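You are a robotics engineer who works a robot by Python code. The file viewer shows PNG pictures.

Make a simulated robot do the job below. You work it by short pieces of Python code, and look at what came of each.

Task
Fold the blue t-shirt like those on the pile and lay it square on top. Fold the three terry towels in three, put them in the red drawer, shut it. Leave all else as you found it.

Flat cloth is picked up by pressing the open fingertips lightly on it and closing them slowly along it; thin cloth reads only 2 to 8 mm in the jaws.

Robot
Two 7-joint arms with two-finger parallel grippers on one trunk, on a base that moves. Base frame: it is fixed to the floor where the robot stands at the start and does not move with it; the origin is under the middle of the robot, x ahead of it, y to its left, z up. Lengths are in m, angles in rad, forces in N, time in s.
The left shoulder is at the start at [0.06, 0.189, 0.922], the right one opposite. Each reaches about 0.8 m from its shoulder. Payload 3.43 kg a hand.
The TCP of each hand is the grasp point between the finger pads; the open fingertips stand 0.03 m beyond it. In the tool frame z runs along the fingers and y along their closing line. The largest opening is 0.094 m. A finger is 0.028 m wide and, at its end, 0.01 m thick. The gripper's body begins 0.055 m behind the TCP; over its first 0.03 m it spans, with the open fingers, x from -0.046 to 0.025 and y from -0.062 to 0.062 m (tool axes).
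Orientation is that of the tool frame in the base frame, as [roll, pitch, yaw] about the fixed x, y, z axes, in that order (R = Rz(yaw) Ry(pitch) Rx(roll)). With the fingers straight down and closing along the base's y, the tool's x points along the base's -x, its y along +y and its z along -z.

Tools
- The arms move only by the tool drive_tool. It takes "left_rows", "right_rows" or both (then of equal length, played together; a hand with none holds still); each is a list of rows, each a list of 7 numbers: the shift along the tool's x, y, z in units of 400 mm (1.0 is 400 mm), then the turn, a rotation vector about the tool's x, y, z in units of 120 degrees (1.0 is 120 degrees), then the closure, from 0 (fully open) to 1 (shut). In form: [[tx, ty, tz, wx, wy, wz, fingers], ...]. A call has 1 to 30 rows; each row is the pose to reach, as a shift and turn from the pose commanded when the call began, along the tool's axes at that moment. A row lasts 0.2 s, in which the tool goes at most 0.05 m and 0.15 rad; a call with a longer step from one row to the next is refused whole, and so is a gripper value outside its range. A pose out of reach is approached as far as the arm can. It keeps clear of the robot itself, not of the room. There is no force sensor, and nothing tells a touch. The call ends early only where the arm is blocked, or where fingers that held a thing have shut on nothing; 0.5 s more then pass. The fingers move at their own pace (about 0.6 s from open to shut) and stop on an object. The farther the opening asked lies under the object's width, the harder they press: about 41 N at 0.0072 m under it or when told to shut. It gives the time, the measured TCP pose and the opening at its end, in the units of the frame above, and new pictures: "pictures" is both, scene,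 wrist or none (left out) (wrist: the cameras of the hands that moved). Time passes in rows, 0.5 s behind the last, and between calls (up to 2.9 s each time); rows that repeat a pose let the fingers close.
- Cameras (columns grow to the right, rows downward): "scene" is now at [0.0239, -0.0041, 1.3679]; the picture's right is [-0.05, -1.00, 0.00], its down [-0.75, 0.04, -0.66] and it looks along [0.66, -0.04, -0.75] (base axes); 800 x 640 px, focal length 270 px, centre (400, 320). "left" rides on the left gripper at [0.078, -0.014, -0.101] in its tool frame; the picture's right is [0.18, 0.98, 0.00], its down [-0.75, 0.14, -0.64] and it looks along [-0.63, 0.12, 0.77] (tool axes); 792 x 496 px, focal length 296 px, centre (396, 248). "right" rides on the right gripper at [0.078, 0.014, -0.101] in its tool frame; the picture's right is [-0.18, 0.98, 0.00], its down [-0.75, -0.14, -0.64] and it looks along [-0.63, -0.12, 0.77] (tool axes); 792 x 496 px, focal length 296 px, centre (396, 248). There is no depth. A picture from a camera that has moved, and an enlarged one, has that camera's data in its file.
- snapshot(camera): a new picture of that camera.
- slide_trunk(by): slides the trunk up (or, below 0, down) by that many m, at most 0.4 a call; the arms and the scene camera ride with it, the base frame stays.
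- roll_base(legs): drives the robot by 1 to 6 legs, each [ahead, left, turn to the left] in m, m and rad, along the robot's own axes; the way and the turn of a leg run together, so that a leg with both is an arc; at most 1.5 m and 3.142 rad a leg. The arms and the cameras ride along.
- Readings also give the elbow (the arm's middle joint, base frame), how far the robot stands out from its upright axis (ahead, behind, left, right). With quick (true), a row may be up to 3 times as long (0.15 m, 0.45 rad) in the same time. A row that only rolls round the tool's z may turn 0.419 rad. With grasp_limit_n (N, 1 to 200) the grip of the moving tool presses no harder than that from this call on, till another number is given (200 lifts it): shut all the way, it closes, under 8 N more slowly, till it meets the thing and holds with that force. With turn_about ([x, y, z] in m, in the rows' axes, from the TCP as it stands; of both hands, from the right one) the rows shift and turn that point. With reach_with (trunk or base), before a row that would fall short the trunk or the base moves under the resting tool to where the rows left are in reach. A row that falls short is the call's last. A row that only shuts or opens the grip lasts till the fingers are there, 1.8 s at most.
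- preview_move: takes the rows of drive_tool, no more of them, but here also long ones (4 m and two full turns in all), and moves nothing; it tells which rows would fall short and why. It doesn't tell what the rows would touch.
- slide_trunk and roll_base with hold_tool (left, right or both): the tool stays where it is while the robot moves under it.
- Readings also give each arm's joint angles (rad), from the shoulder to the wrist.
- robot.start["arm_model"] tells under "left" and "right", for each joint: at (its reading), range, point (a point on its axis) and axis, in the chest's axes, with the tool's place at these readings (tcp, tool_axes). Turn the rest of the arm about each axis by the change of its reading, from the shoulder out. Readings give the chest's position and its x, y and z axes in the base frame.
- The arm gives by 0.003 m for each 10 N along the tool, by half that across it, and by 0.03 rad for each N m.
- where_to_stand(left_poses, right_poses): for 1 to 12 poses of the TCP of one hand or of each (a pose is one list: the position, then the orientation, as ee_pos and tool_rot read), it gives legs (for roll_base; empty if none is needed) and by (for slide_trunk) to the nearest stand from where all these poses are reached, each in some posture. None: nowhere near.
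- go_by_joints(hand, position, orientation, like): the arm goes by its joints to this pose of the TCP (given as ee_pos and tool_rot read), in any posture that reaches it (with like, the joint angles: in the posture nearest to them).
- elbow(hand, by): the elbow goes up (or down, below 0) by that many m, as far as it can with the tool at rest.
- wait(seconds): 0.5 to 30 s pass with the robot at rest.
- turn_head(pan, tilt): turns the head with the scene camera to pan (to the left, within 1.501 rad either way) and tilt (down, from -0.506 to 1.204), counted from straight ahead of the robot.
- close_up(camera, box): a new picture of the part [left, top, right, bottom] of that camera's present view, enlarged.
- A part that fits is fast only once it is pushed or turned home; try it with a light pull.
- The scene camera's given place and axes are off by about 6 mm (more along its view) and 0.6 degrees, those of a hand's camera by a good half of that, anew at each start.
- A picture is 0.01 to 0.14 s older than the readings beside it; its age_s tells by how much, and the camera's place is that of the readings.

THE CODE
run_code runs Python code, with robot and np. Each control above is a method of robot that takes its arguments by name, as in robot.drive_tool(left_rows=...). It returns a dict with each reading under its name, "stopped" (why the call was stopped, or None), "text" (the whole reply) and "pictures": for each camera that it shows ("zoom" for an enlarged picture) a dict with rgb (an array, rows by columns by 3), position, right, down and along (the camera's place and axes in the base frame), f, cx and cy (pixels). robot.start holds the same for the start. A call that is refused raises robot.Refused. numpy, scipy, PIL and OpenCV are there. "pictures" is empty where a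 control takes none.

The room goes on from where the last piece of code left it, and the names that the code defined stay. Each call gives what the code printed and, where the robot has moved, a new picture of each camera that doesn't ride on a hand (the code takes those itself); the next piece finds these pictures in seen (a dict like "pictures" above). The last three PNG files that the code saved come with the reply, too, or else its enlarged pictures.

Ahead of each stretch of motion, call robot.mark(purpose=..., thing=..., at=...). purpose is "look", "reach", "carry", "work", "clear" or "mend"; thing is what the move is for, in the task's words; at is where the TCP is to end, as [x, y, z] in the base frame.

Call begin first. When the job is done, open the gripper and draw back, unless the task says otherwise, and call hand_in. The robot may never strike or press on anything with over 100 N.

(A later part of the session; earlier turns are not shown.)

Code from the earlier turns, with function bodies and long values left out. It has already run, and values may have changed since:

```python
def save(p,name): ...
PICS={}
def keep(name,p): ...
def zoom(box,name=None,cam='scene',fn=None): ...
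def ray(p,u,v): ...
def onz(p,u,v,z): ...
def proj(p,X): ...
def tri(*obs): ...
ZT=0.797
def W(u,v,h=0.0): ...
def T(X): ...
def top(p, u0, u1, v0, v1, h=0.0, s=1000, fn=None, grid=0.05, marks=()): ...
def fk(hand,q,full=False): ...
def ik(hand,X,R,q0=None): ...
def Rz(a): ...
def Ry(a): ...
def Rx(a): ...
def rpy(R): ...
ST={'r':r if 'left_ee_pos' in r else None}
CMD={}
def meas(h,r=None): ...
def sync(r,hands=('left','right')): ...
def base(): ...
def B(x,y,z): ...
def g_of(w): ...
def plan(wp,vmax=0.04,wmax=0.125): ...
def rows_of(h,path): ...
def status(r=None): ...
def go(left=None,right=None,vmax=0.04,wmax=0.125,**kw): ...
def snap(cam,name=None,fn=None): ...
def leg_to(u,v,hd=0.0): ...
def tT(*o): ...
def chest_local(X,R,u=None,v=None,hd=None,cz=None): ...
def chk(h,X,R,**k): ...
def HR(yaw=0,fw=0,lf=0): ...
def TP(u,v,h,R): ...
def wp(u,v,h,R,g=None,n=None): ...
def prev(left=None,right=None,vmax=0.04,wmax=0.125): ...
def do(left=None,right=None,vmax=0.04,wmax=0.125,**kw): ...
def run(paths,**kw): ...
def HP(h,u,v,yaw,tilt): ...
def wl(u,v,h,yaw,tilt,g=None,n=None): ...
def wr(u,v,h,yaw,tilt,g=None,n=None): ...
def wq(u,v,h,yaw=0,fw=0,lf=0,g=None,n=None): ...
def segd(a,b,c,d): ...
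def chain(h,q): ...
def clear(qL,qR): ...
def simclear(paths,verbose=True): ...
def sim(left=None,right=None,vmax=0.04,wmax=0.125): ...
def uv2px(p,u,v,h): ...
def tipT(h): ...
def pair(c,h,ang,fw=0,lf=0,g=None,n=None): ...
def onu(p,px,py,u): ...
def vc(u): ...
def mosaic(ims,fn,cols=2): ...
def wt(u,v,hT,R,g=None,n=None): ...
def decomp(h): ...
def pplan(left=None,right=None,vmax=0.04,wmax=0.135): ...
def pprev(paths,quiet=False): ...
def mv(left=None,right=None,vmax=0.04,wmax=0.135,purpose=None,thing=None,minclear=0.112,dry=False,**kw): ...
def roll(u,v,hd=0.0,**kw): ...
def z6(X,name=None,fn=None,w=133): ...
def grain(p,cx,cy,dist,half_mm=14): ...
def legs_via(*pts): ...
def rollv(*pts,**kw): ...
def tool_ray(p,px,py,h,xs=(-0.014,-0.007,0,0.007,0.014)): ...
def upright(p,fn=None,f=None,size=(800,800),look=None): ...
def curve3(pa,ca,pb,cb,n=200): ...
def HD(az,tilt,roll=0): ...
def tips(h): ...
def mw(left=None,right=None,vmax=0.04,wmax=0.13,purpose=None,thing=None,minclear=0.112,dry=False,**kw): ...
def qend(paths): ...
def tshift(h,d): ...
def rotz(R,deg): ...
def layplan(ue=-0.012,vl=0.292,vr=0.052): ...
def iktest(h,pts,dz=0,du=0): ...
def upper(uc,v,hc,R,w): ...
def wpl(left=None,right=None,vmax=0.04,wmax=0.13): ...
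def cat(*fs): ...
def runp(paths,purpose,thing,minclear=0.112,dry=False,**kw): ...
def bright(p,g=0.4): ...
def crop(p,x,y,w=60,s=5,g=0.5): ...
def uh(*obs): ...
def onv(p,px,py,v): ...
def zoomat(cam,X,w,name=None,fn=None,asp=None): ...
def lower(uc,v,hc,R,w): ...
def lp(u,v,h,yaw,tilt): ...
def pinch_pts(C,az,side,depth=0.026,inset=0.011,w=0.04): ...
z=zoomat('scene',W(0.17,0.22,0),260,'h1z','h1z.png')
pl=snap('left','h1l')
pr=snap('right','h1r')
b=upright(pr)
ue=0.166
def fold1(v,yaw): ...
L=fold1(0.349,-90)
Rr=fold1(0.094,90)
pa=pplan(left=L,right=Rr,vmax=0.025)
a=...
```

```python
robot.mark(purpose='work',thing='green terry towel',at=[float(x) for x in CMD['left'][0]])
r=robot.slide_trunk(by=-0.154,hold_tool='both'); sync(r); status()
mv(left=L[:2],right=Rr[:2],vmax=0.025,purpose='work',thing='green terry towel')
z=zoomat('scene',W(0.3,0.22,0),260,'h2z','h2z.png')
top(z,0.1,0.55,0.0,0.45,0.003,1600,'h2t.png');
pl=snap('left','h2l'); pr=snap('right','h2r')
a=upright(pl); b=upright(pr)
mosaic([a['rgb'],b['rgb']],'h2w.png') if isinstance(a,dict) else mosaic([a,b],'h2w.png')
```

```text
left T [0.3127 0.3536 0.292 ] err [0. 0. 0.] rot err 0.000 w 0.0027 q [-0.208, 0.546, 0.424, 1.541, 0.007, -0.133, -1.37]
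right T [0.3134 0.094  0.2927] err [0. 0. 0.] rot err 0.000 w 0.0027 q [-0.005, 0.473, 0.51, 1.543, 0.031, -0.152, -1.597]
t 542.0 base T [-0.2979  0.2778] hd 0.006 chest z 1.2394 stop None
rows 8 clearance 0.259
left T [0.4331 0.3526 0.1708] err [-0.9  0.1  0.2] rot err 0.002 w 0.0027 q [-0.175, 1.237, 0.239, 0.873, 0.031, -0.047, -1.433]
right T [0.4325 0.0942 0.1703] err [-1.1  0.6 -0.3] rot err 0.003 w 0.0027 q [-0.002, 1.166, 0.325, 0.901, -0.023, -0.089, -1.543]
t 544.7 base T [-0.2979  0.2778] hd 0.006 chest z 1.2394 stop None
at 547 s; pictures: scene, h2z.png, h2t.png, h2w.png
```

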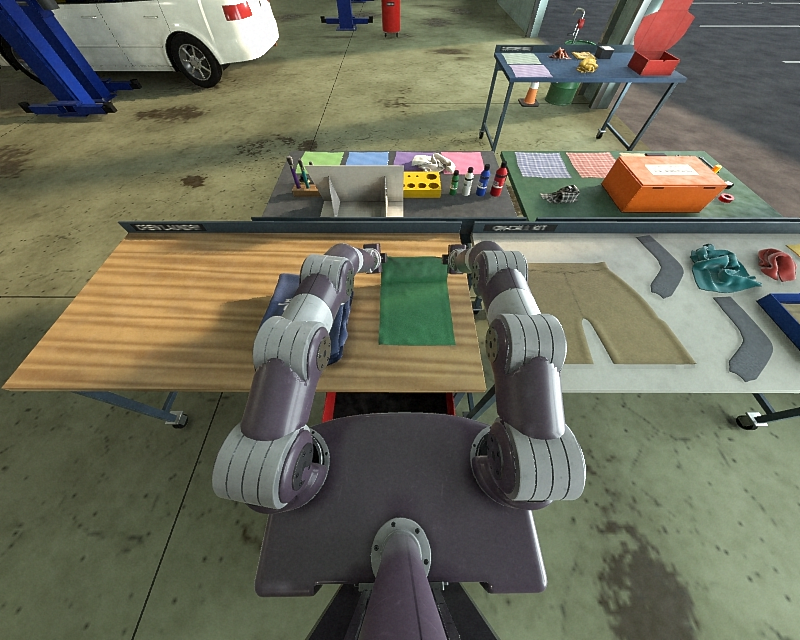

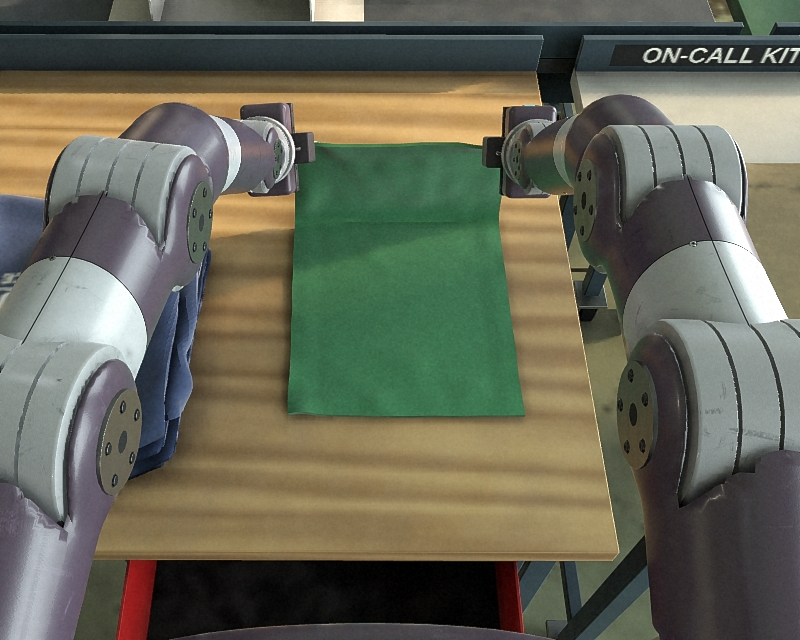

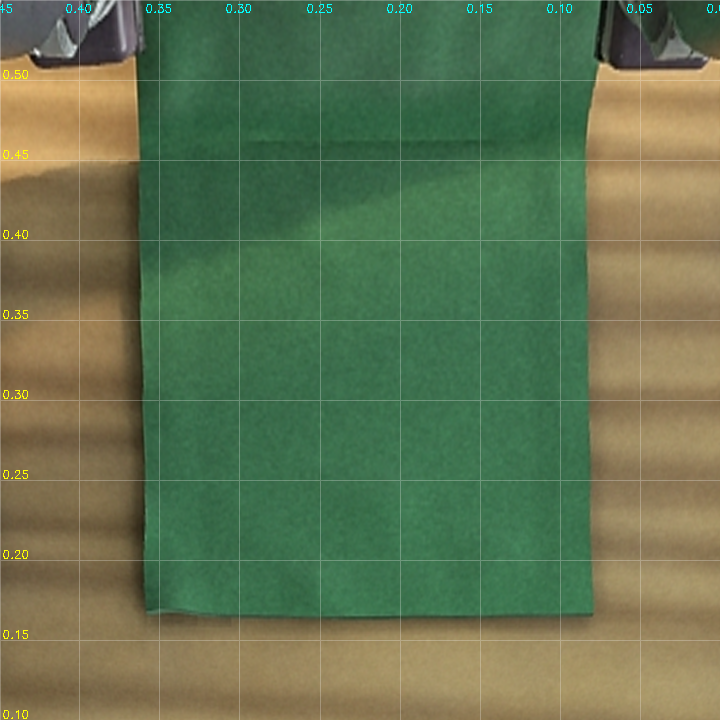

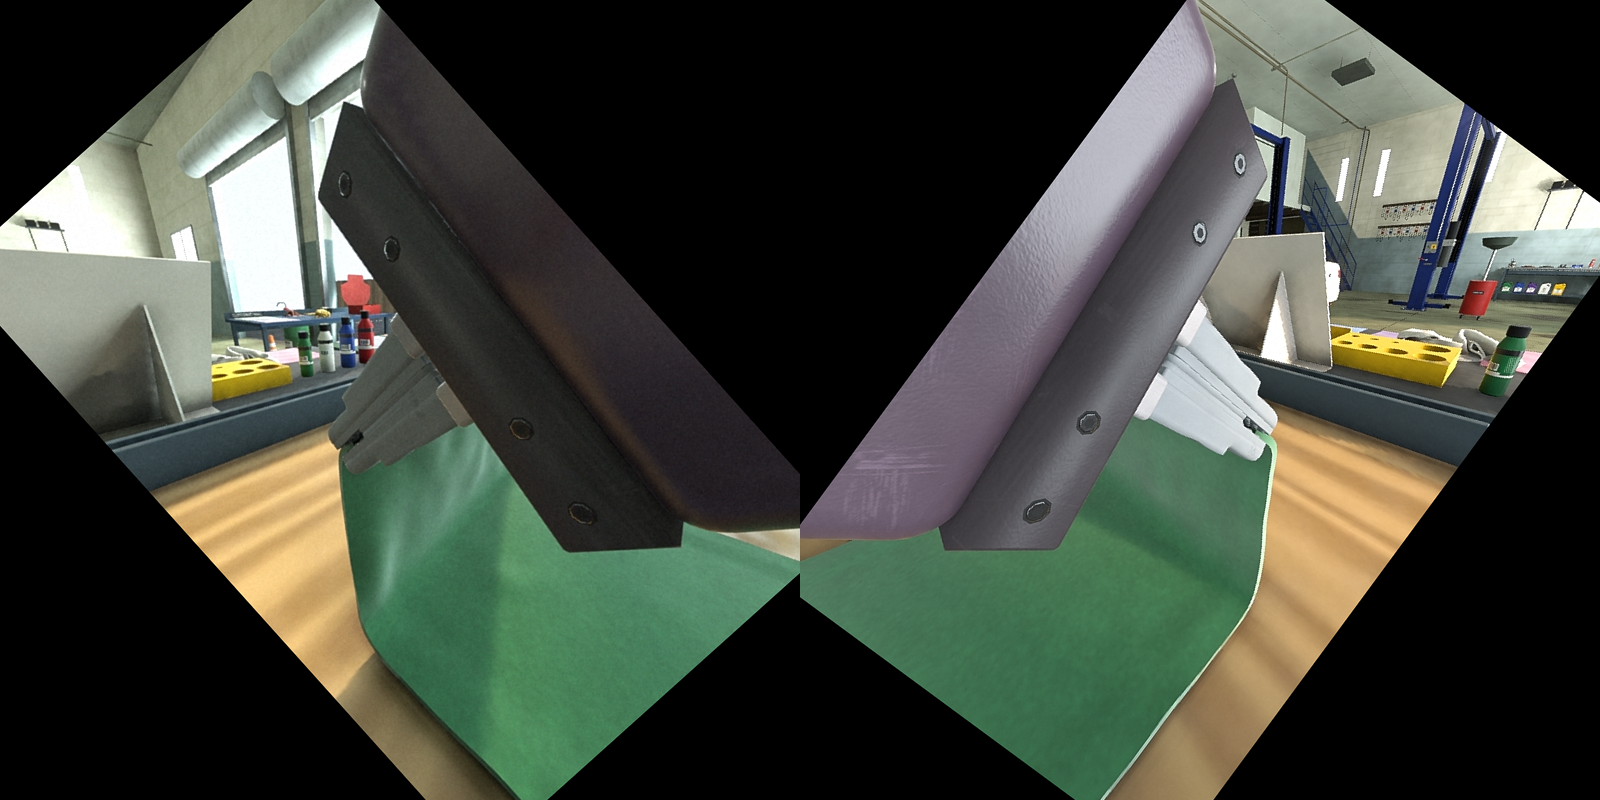

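```python
mv(left=L[2:],right=Rr[2:],vmax=0.022,purpose='work',thing='green terry towel')
z=zoomat('scene',W(0.3,0.22,0),260,'h3z','h3z.png')
top(z,0.1,0.55,0.0,0.45,0.008,1600,'h3t.png');
pl=snap('left','h3l'); pr=snap('right','h3r')
a=upright(pl); b=upright(pr)
mosaic([a['rgb'],b['rgb']],'h3w.png') if isinstance(a,dict) else mosaic([a,b],'h3w.png')
```

```text
rows 11 clearance 0.259
left T [0.3118 0.3526 0.052 ] err [-0.4 -0.2 -0.1] rot err 0.009 w 0.0027 q [-0.211, 1.189, 0.489, 1.107, 0.016, -0.347, -1.375]
right T [0.3113 0.0937 0.0522] err [-0.4 -0.   0.1] rot err 0.003 w 0.0027 q [-0.002, 1.129, 0.567, 1.119, -0.009, -0.377, -1.557]
t 550.0 base T [-0.2979  0.2778] hd 0.006 chest z 1.2395 stop None
at 550 s; pictures: scene, h3z.png, h3t.png, h3w.png
```

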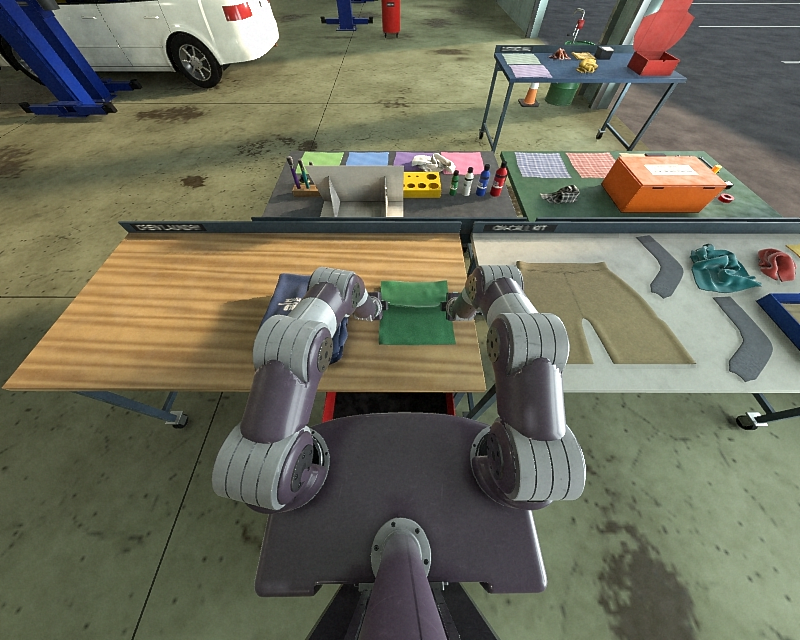

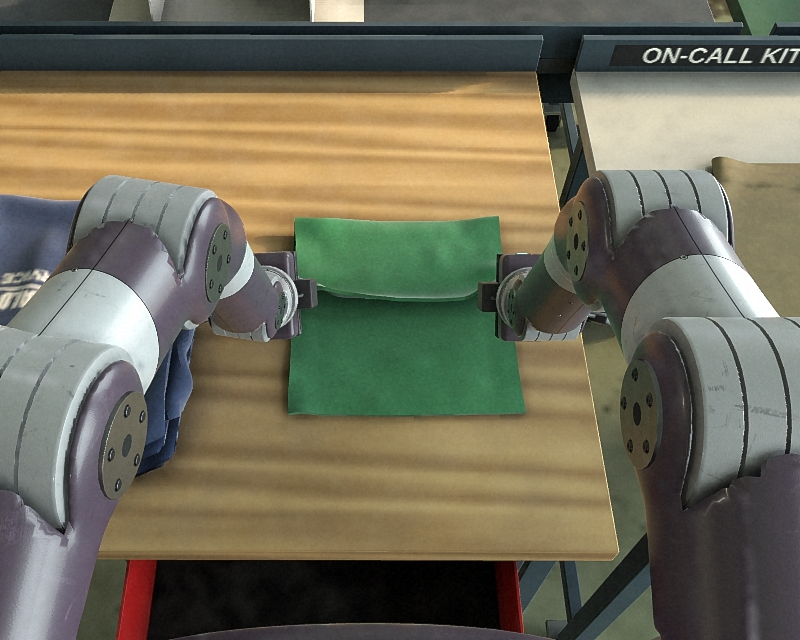

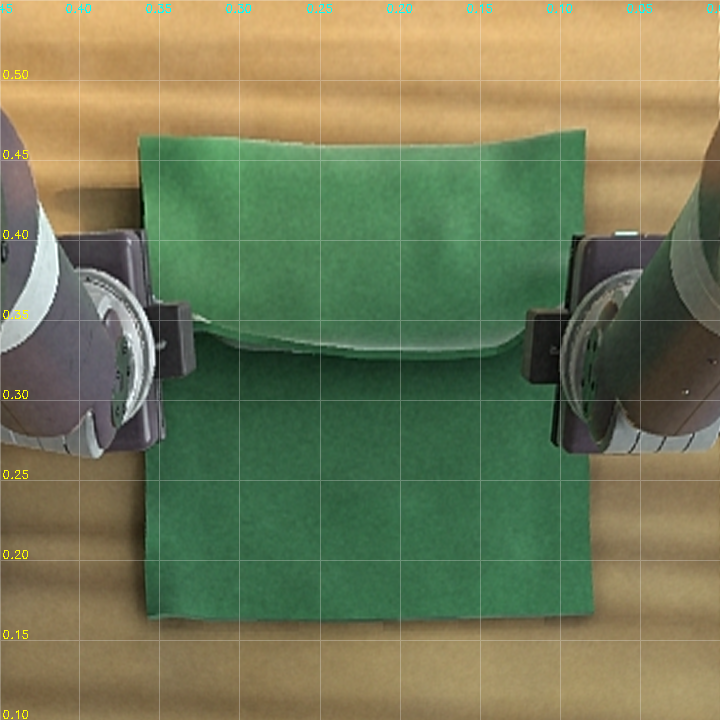

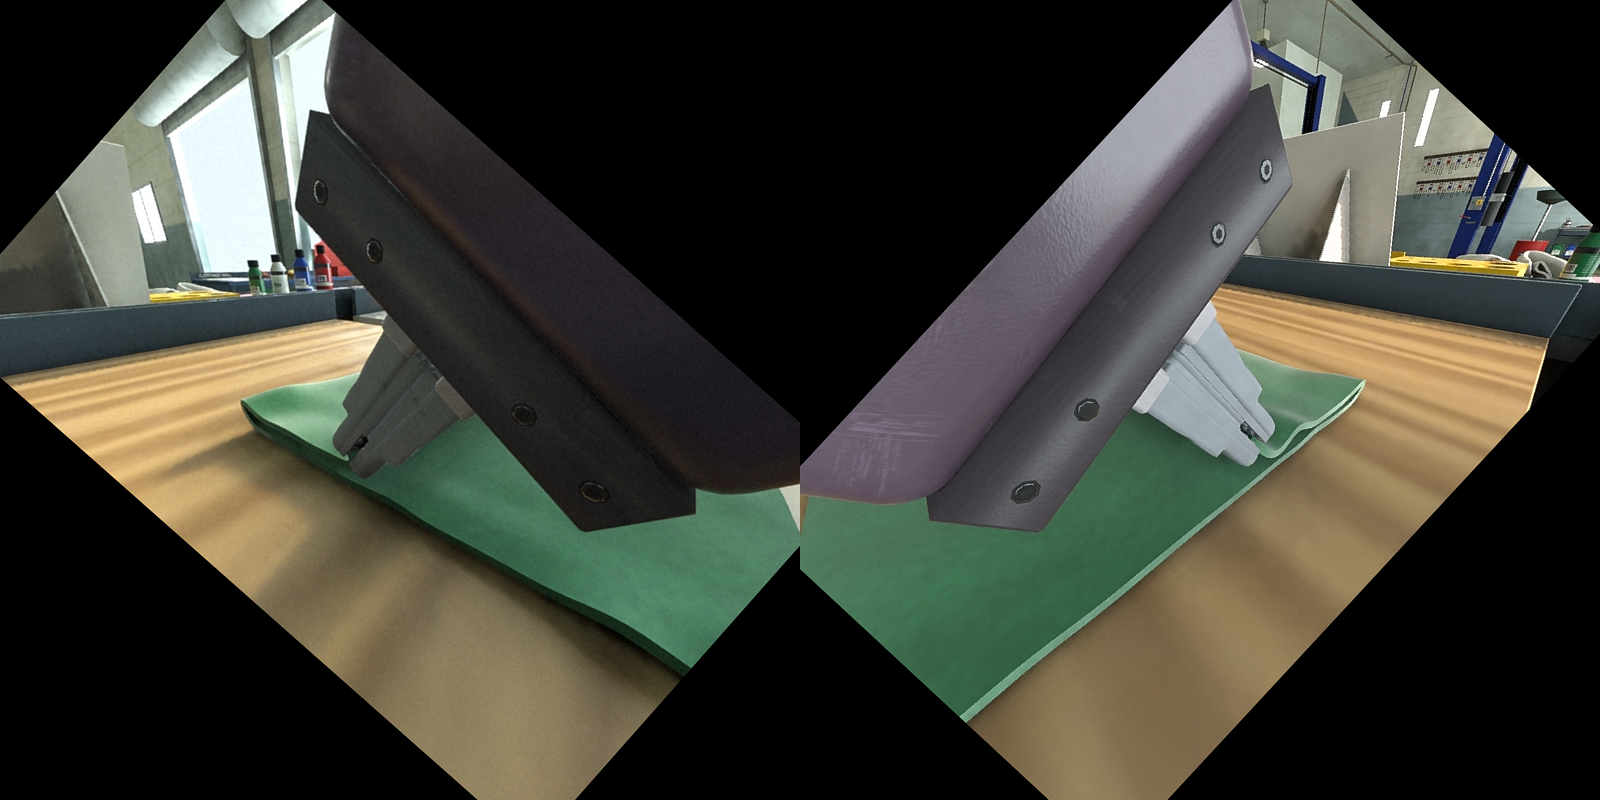

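```python
CL=np.array([0.169,0.359]); CR=np.array([0.170,0.080])
sL,eL=pinch_pts(CL,0,-1); sR,eR=pinch_pts(CR,0,1); print(sL,eL,sR,eR)
mv(left=[(0.329,0.349,0.026,-90,40,0.026,3),(0.30,0.349,0.042,-90,36,0.03,3)],right=[(0.329,0.094,0.026,90,40,0.026,3),(0.30,0.094,0.042,90,36,0.03,3)],purpose='clear',thing='green terry towel')
mv(left=[(sL[0],sL[1],0.03,-90,4,0.04)],right=[(sR[0],sR[1],0.03,90,4,0.04)],purpose='reach',thing='green terry towel')
z=zoomat('scene',W(0.3,0.22,0),260,'h4z','h4z.png')
top(z,0.1,0.55,0.0,0.45,0.008,1600,'h4t.png');
pl=snap('left','h4l'); pr=snap('right','h4r')
mosaic([pl['rgb'],pr['rgb']],'h4w.png')
```

```text
[0.175 0.348] [0.191 0.348] [0.176 0.091] [0.192 0.091]
rows 6 clearance 0.259
left T [0.2818 0.3527 0.0707] err [-1.   0.1 -0.1] rot err 0.005 w 0.0289 q [-0.222, 1.051, 0.536, 1.243, 0.005, -0.321, -1.358]
right T [0.2814 0.0936 0.0708] err [-1.  0.  0.] rot err 0.004 w 0.0289 q [-0.002, 0.993, 0.616, 1.253, -0.01, -0.356, -1.553]
t 552.2 base T [-0.2979  0.2778] hd 0.006 chest z 1.2394 stop None
rows 5 clearance 0.258
left T [0.1723 0.3484 0.0645] err [-0.7  0.   0.1] rot err 0.004 w 0.0399 q [-0.286, 0.988, 0.456, 1.374, -0.003, 0.253, -1.279]
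right T [0.1733 0.0907 0.0645] err [-0.6 -0.1  0.1] rot err 0.002 w 0.041 q [0.002, 0.923, 0.538, 1.401, -0.002, 0.208, -1.566]
t 553.7 base T [-0.2979  0.2778] hd 0.006 chest z 1.2394 stop None
at 554 s; pictures: scene, h4z.png, h4t.png, h4w.png
```

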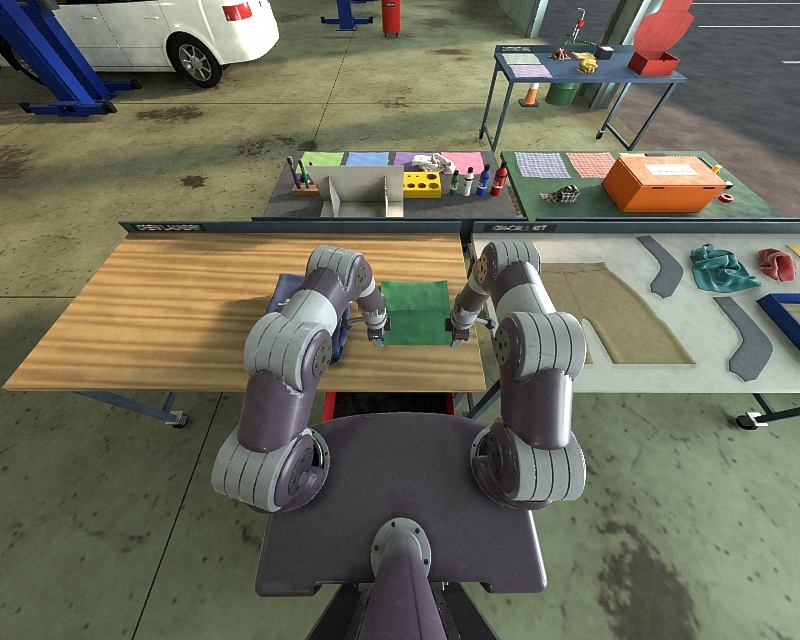

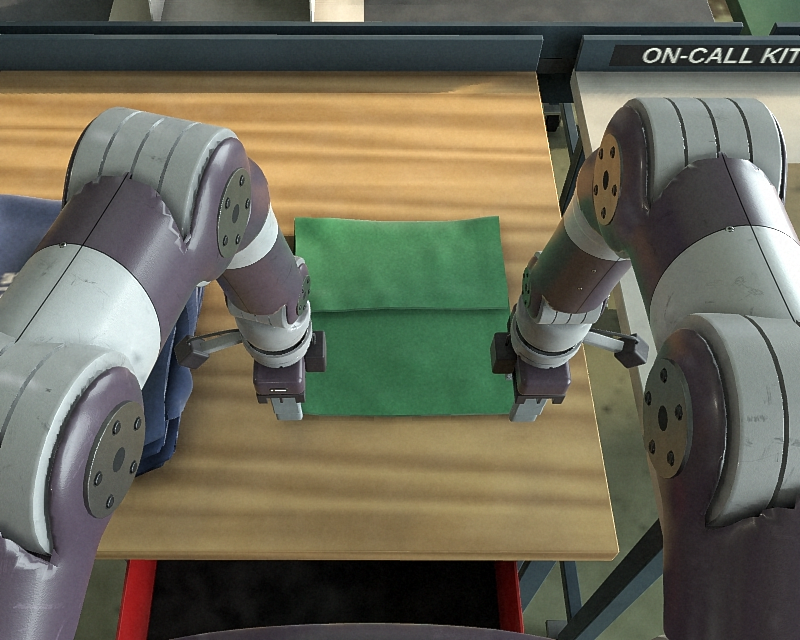

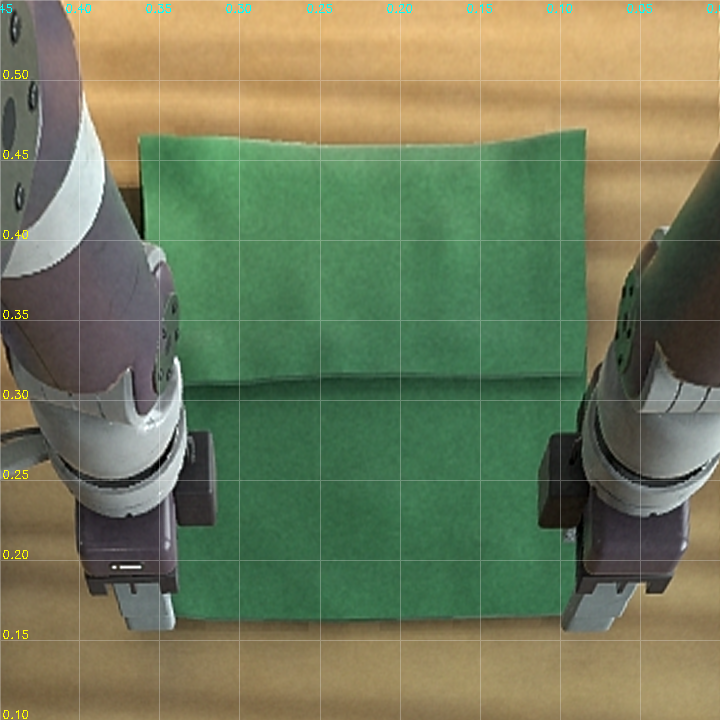

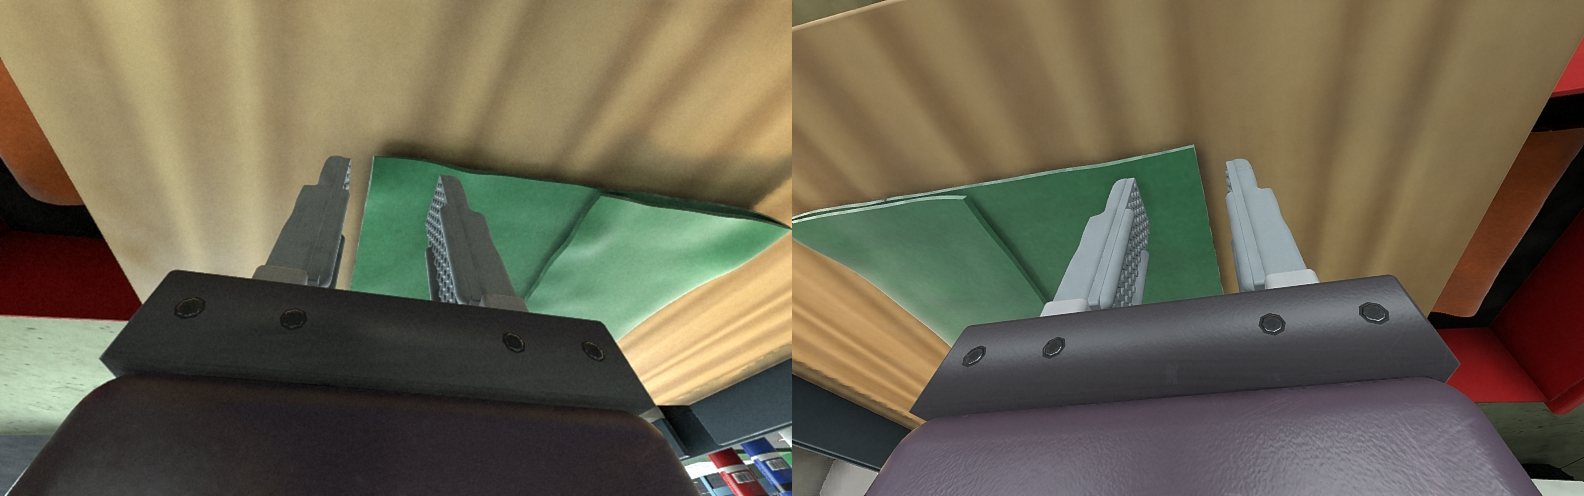

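```python
for h in (0.004,0.008,0.012):
    print(T(onz(PICS['h4l'],374,156,ZT+h)),T(onz(PICS['h4r'],402,146,ZT+h)))
print(tT((PICS['h4l'],374,156),(PICS['h3z'],288,413)),tT((PICS['h4r'],402,146),(PICS['h3z'],524,413)))
```

```text
[0.1622 0.3563 0.004 ] [0.1713 0.0734 0.004 ]
[0.1619 0.3581 0.008 ] [0.1708 0.0719 0.008 ]
[0.1616 0.3599 0.012 ] [0.1703 0.0704 0.012 ]
(array([0.1626, 0.3586, 0.0111]), [0.0012, 0.0012]) (array([ 0.1731,  0.0777, -0.0059]), [0.0007, 0.0007])
at 554 s; pictures: none, as the robot has not moved
```

```python
CL=np.array([0.163,0.358]); CR=np.array([0.171,0.0745])
sL,eL=pinch_pts(CL,0,-1); sR,eR=pinch_pts(CR,0,1); print(sL,eL,sR,eR)
mv(left=[(sL[0],sL[1],0.012,-90,4,0.04,1),(sL[0],sL[1],0.001,-90,4,0.04,2),(eL[0],eL[1],0.0005,-90,4,0,7),(None,None,None,None,None,0,1)],
   right=[(sR[0],sR[1],0.012,90,4,0.04,1),(sR[0],sR[1],0.001,90,4,0.04,2),(eR[0],eR[1],0.0005,90,4,0,7),(None,None,None,None,None,0,1)],purpose='reach',thing='green terry towel')
pl=zoom([246,60,546,290],'h5l','left'); pr=zoom([246,60,546,290],'h5r','right')
mosaic([pl['rgb'],pr['rgb']],'h5w.png')
```

```text
[0.169 0.347] [0.185 0.347] [0.177  0.0855] [0.193  0.0855]
rows 11 clearance 0.262
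left T [0.1847 0.3464 0.0394] err [ 1.4 -1.5  4.5] rot err 0.010 w 0.0027 q [-0.281, 1.094, 0.431, 1.272, 0.01, 0.264, -1.3]
right T [0.1897 0.0852 0.0364] err [-1.3 -0.   1.5] rot err 0.006 w 0.0065 q [0.017, 1.052, 0.503, 1.278, 0.023, 0.234, -1.606]
t 561.8 base T [-0.2979  0.2778] hd 0.006 chest z 1.2393 stop None
at 562 s; pictures: scene, h5w.png
```

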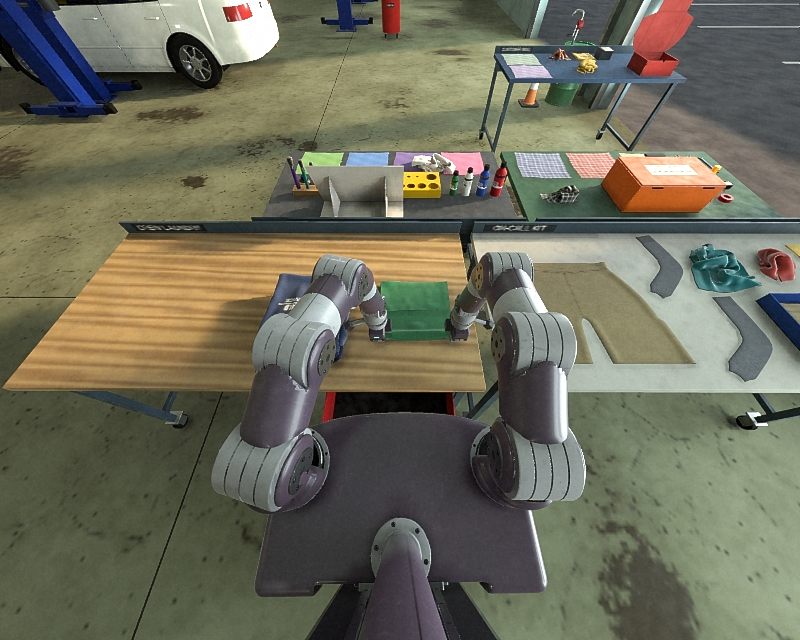

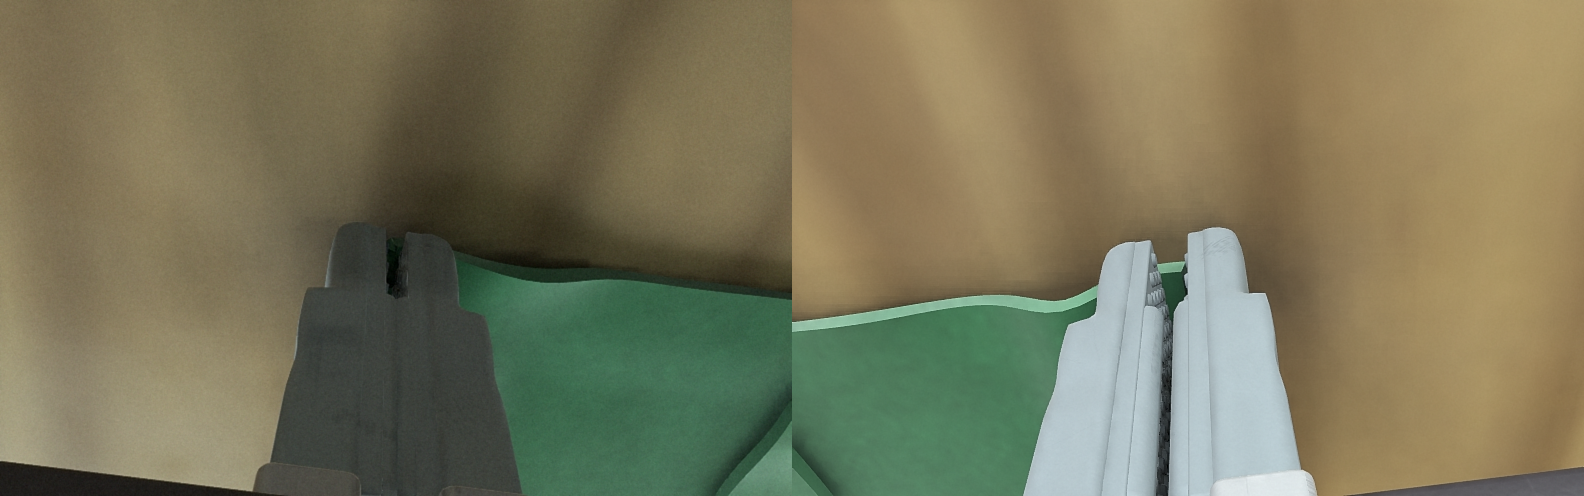

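```python
mv(left=[(0.178,0.347,0.014,-90,4,0,2),(0.150,0.347,0.022,-90,4,0,2)],right=[(0.186,0.0855,0.014,90,4,0,2),(0.153,0.0855,0.022,90,4,0,2)],purpose='work',thing='green terry towel')
pl=zoom([196,60,596,310],'h6l','left'); pr=zoom([196,60,596,310],'h6r','right')
mosaic([pl['rgb'],pr['rgb']],'h6w.png')
z=zoomat('scene',W(0.3,0.22,0),260,'h6z','h6z.png')
```

```text
rows 4 clearance 0.262
left T [0.1475 0.3469 0.0564] err [-0.6 -0.6 -0. ] rot err 0.005 w 0.0027 q [-0.309, 0.956, 0.51, 1.433, -0.021, 0.173, -1.243]
right T [0.1494 0.0851 0.0564] err [-1.6 -0.  -0. ] rot err 0.004 w 0.0027 q [0.014, 0.894, 0.593, 1.459, -0.03, 0.12, -1.55]
t 563.7 base T [-0.2979  0.2778] hd 0.006 chest z 1.2392 stop None
at 564 s; pictures: scene, h6w.png, h6z.png
```

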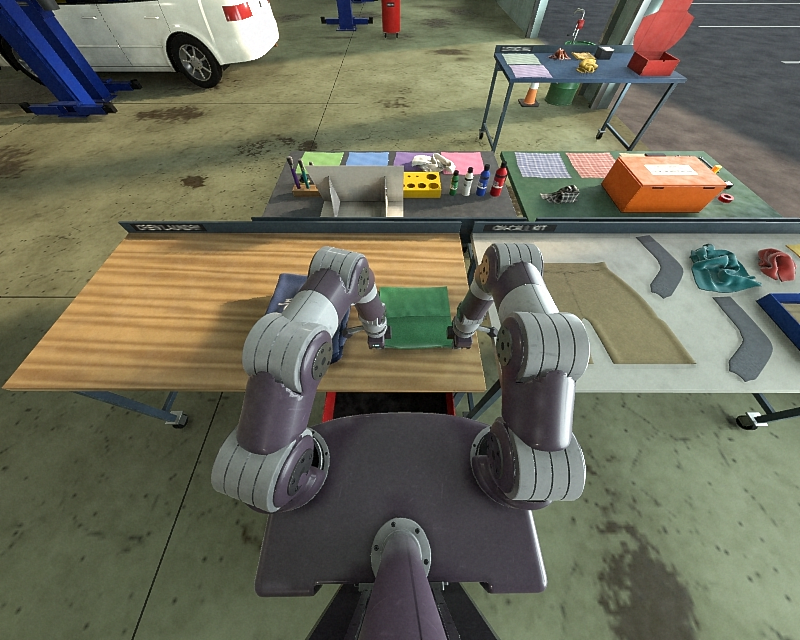

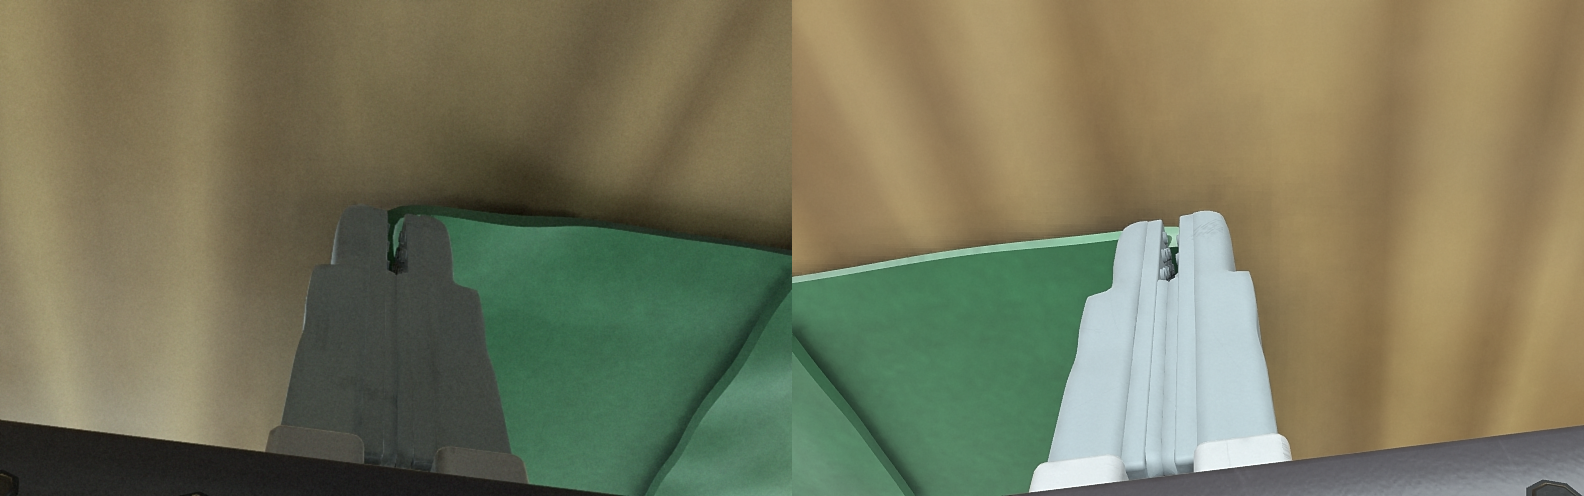

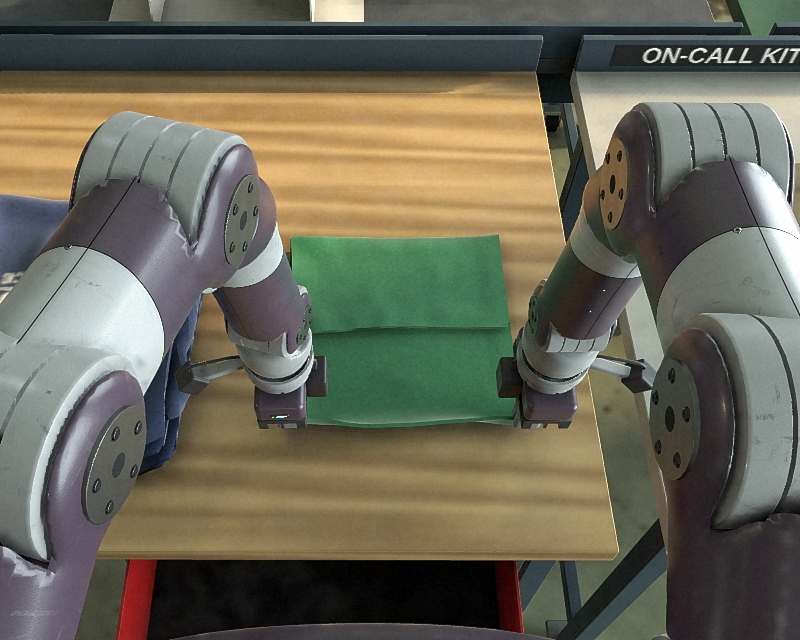

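```python
mv(left=[(0.066,0.350,0.024,-90,8,0,5)],right=[(0.069,0.088,0.024,90,8,0,5)],purpose='work',thing='green terry towel')
z=zoomat('scene',W(0.2,0.22,0),260,'h7z','h7z.png')
top(z,0.0,0.42,0.0,0.45,0.014,1800,'h7t.png');
pl=snap('left','h7l'); pr=snap('right','h7r')
mosaic([pl['rgb'],pr['rgb']],'h7w.png')
```

```text
rows 5 clearance 0.262
left T [0.0608 0.3508 0.058 ] err [-1.4 -0.4 -0.2] rot err 0.006 w 0.0027 q [-0.377, 0.78, 0.71, 1.7, 0.023, -0.185, -1.22]
right T [0.0636 0.0877 0.0587] err [-1.3 -0.1  0.5] rot err 0.005 w 0.0027 q [0.012, 0.702, 0.833, 1.696, -0.012, -0.227, -1.564]
t 565.2 base T [-0.2979  0.2778] hd 0.006 chest z 1.2392 stop None
at 565 s; pictures: scene, h7z.png, h7t.png, h7w.png
```

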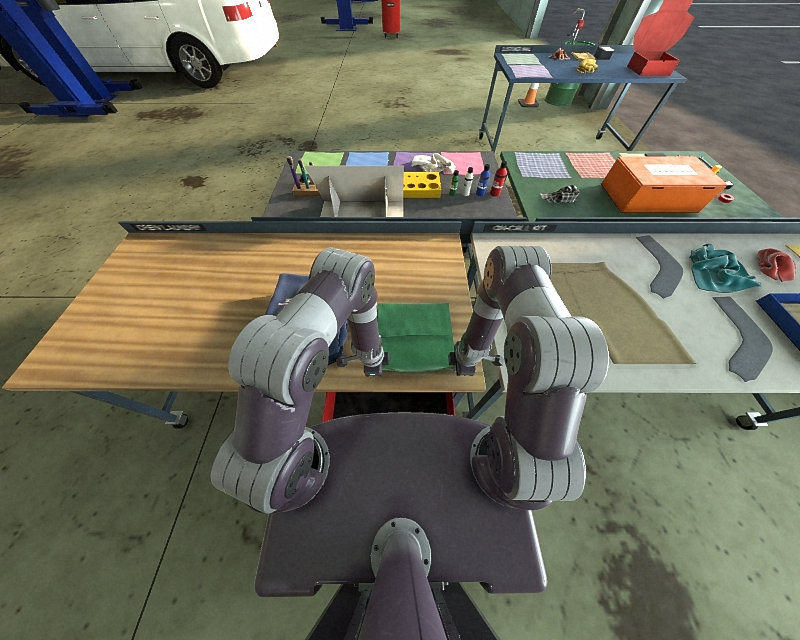

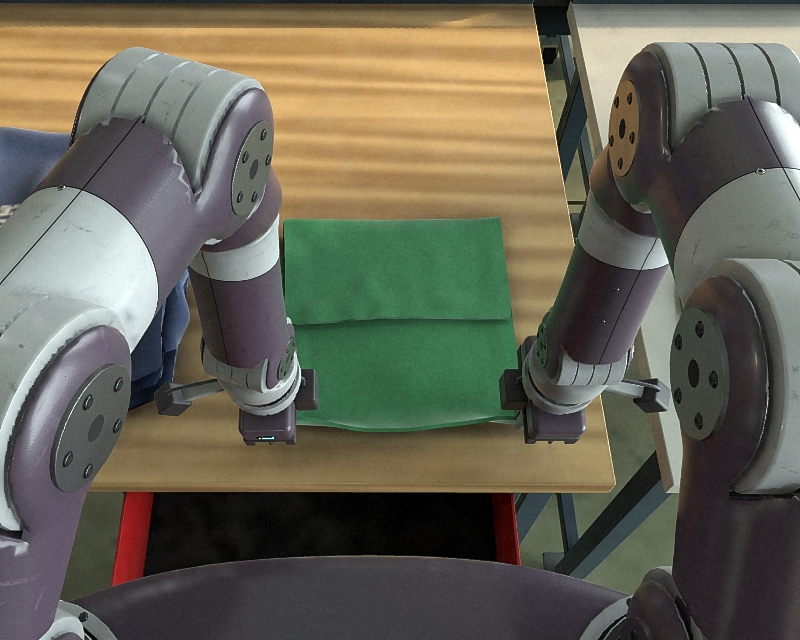

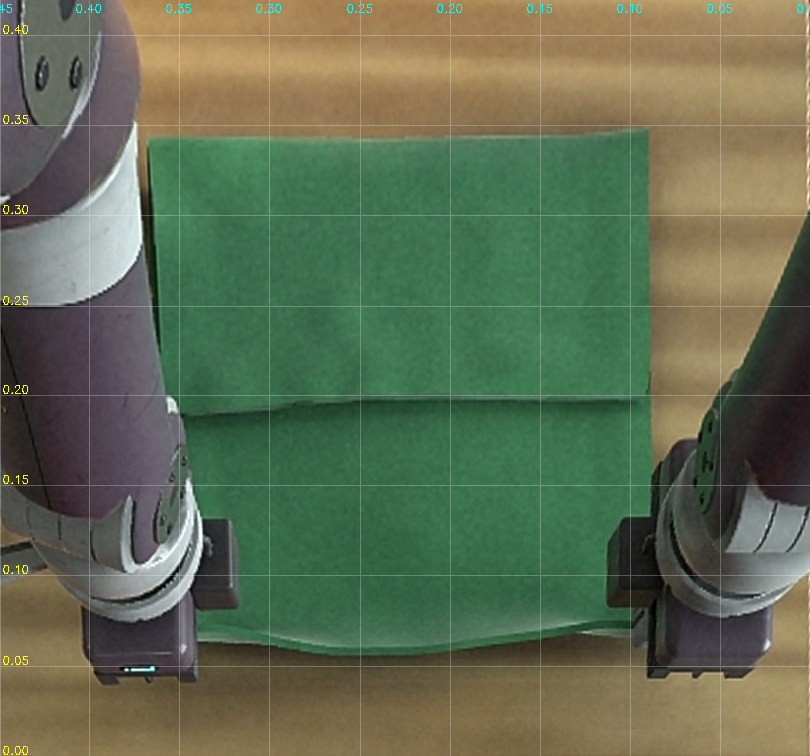

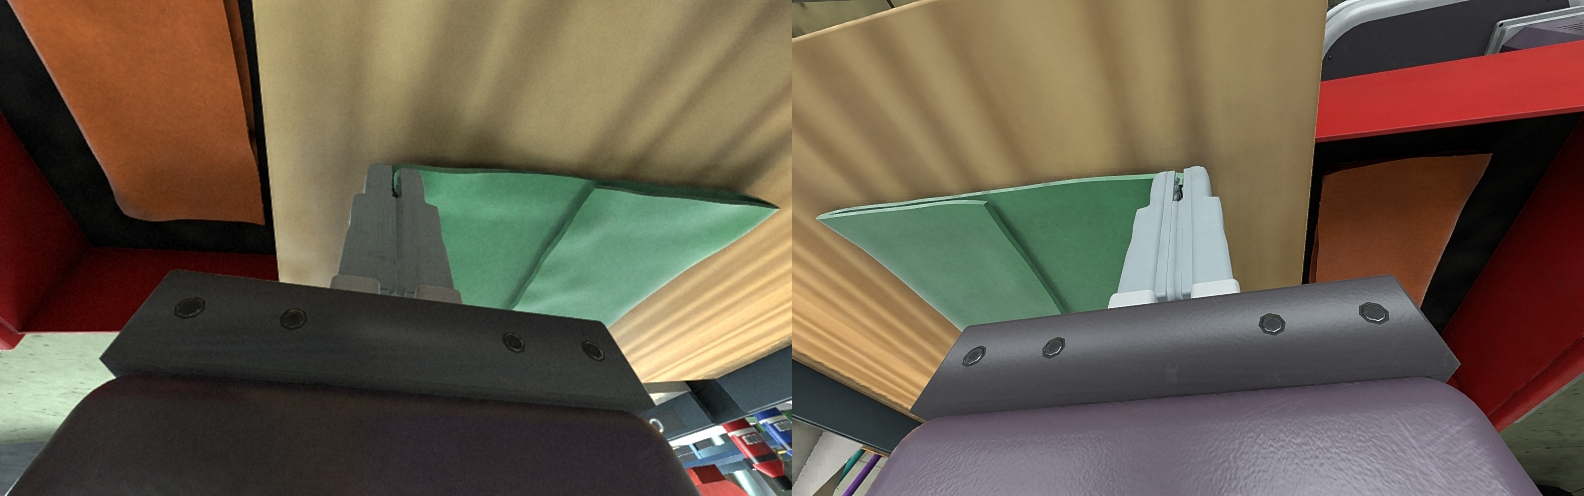

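```python
def fold2(v0,v1,yaw,cu):
    out=[]
    for a,r,t in ((155,0.123,9),(125,0.122,11),(90,0.121,13),(60,0.120,15),(32,0.119,18),(9,0.118,19)):
        f=(180-a)/171
        out.append((cu+r*np.cos(np.radians(a)),v0+(v1-v0)*f,0.014+r*np.sin(np.radians(a)),yaw,t,None))
    return out
L=fold2(0.350,0.353,-90,0.191); Rr=fold2(0.088,0.092,90,0.195); print(np.round([w[:5] for w in L],3))
mv(left=L,right=Rr,vmax=0.03,purpose='work',thing='green terry towel')
z=zoomat('scene',W(0.25,0.22,0),220,'h8z','h8z.png')
top(z,0.1,0.42,0.0,0.45,0.02,1800,'h8t.png');
pl=snap('left','h8l'); pr=snap('right','h8r')
mosaic([pl['rgb'],pr['rgb']],'h8w.png')
```

```text
[[  0.08    0.35    0.066 -90.      9.   ]
 [  0.121   0.351   0.114 -90.     11.   ]
 [  0.191   0.352   0.135 -90.     13.   ]
 [  0.251   0.352   0.118 -90.     15.   ]
 [  0.292   0.353   0.077 -90.     18.   ]
 [  0.308   0.353   0.032 -90.     19.   ]]
rows 15 clearance 0.263
left T [0.2966 0.3546 0.0651] err [-1.5 -0.1 -0.2] rot err 0.003 w 0.0027 q [-0.213, 1.19, 0.342, 1.054, -0.019, 0.218, -1.34]
right T [0.3006 0.0915 0.0652] err [-1.3 -0.2 -0.1] rot err 0.002 w 0.0027 q [0.002, 1.131, 0.435, 1.042, 0.007, 0.201, -1.574]
t 568.8 base T [-0.2979  0.2778] hd 0.006 chest z 1.2392 stop None
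at 569 s; pictures: scene, h8z.png, h8t.png, h8w.png
```

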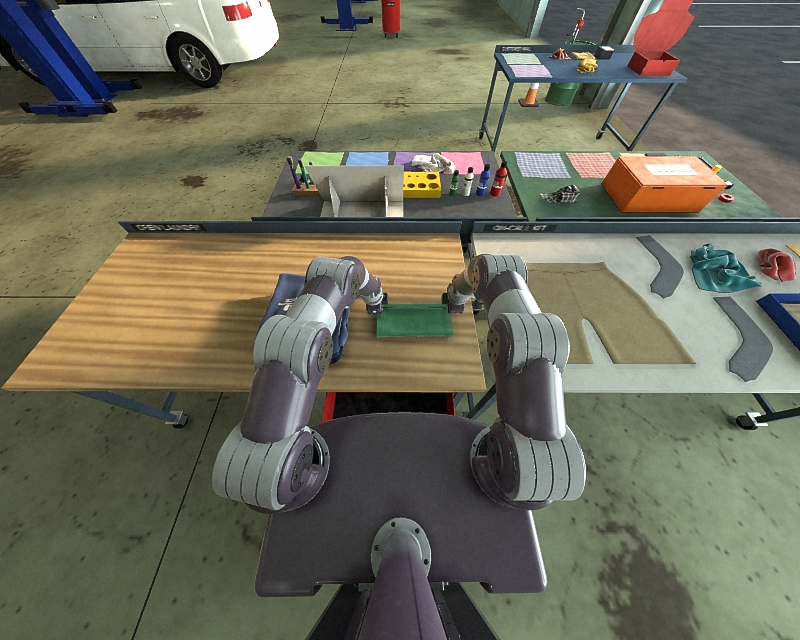

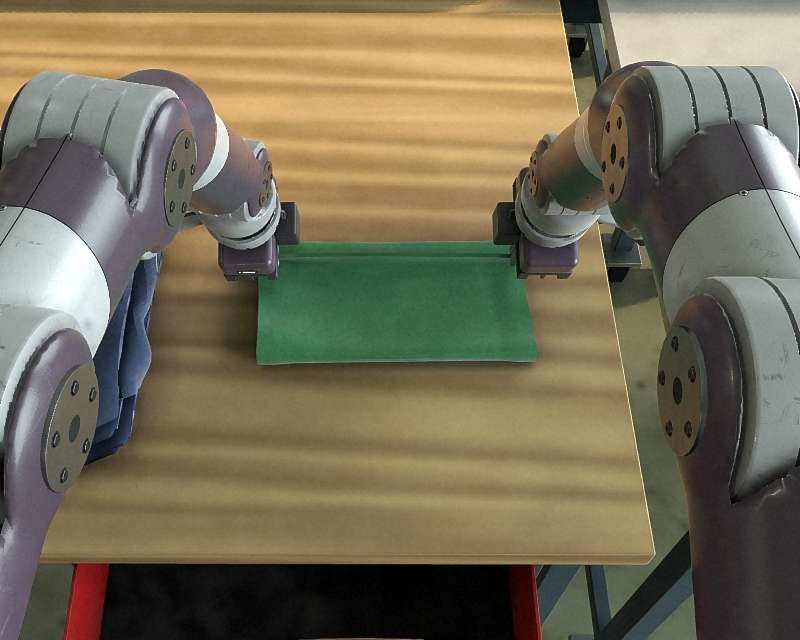

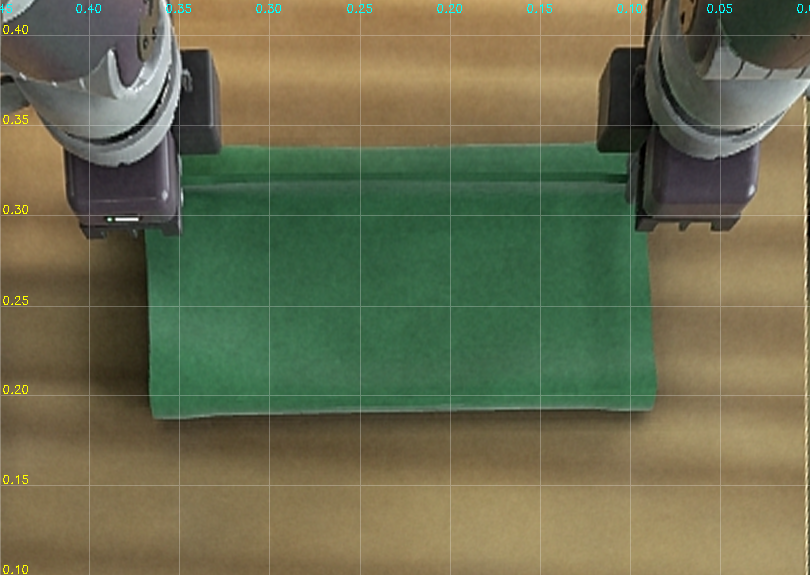

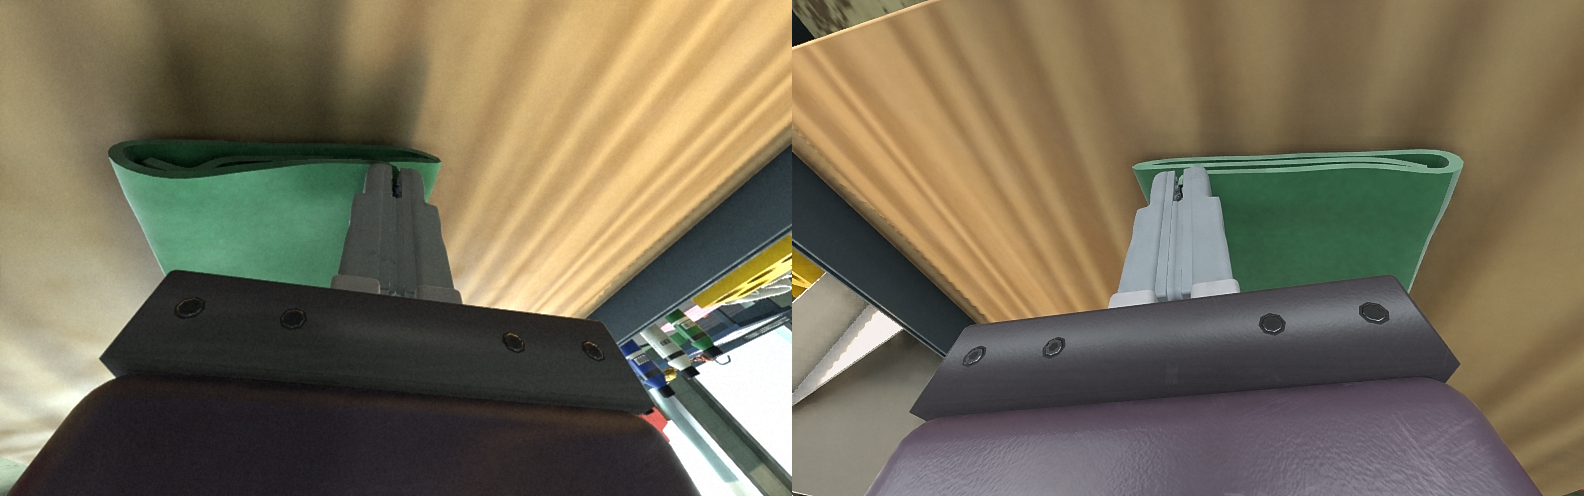

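```python
mv(left=[(0.313,0.353,0.034,-90,19,0.028,3),(0.316,0.353,0.06,-90,16,0.034,2)],right=[(0.317,0.092,0.034,90,19,0.028,3),(0.320,0.092,0.06,90,16,0.034,2)],purpose='clear',thing='green terry towel')
z=zoomat('scene',W(0.25,0.22,0),220,'h9z','h9z.png')
top(z,0.1,0.42,0.0,0.45,0.02,1800,'h9t.png');
pl=snap('left','h9l'); pr=snap('right','h9r')
mosaic([pl['rgb'],pr['rgb']],'h9w.png')
```

```text
rows 5 clearance 0.263
left T [0.3067 0.3544 0.0939] err [-1.3  0.1  0.6] rot err 0.002 w 0.0334 q [-0.209, 1.173, 0.288, 1.028, -0.003, 0.368, -1.361]
right T [0.3101 0.0925 0.0935] err [-1.5  0.9  0.2] rot err 0.002 w 0.0346 q [0.0, 1.11, 0.38, 1.025, 0.007, 0.342, -1.574]
t 570.3 base T [-0.2979  0.2778] hd 0.006 chest z 1.2391 stop None
at 570 s; pictures: scene, h9z.png, h9t.png, h9w.png
```

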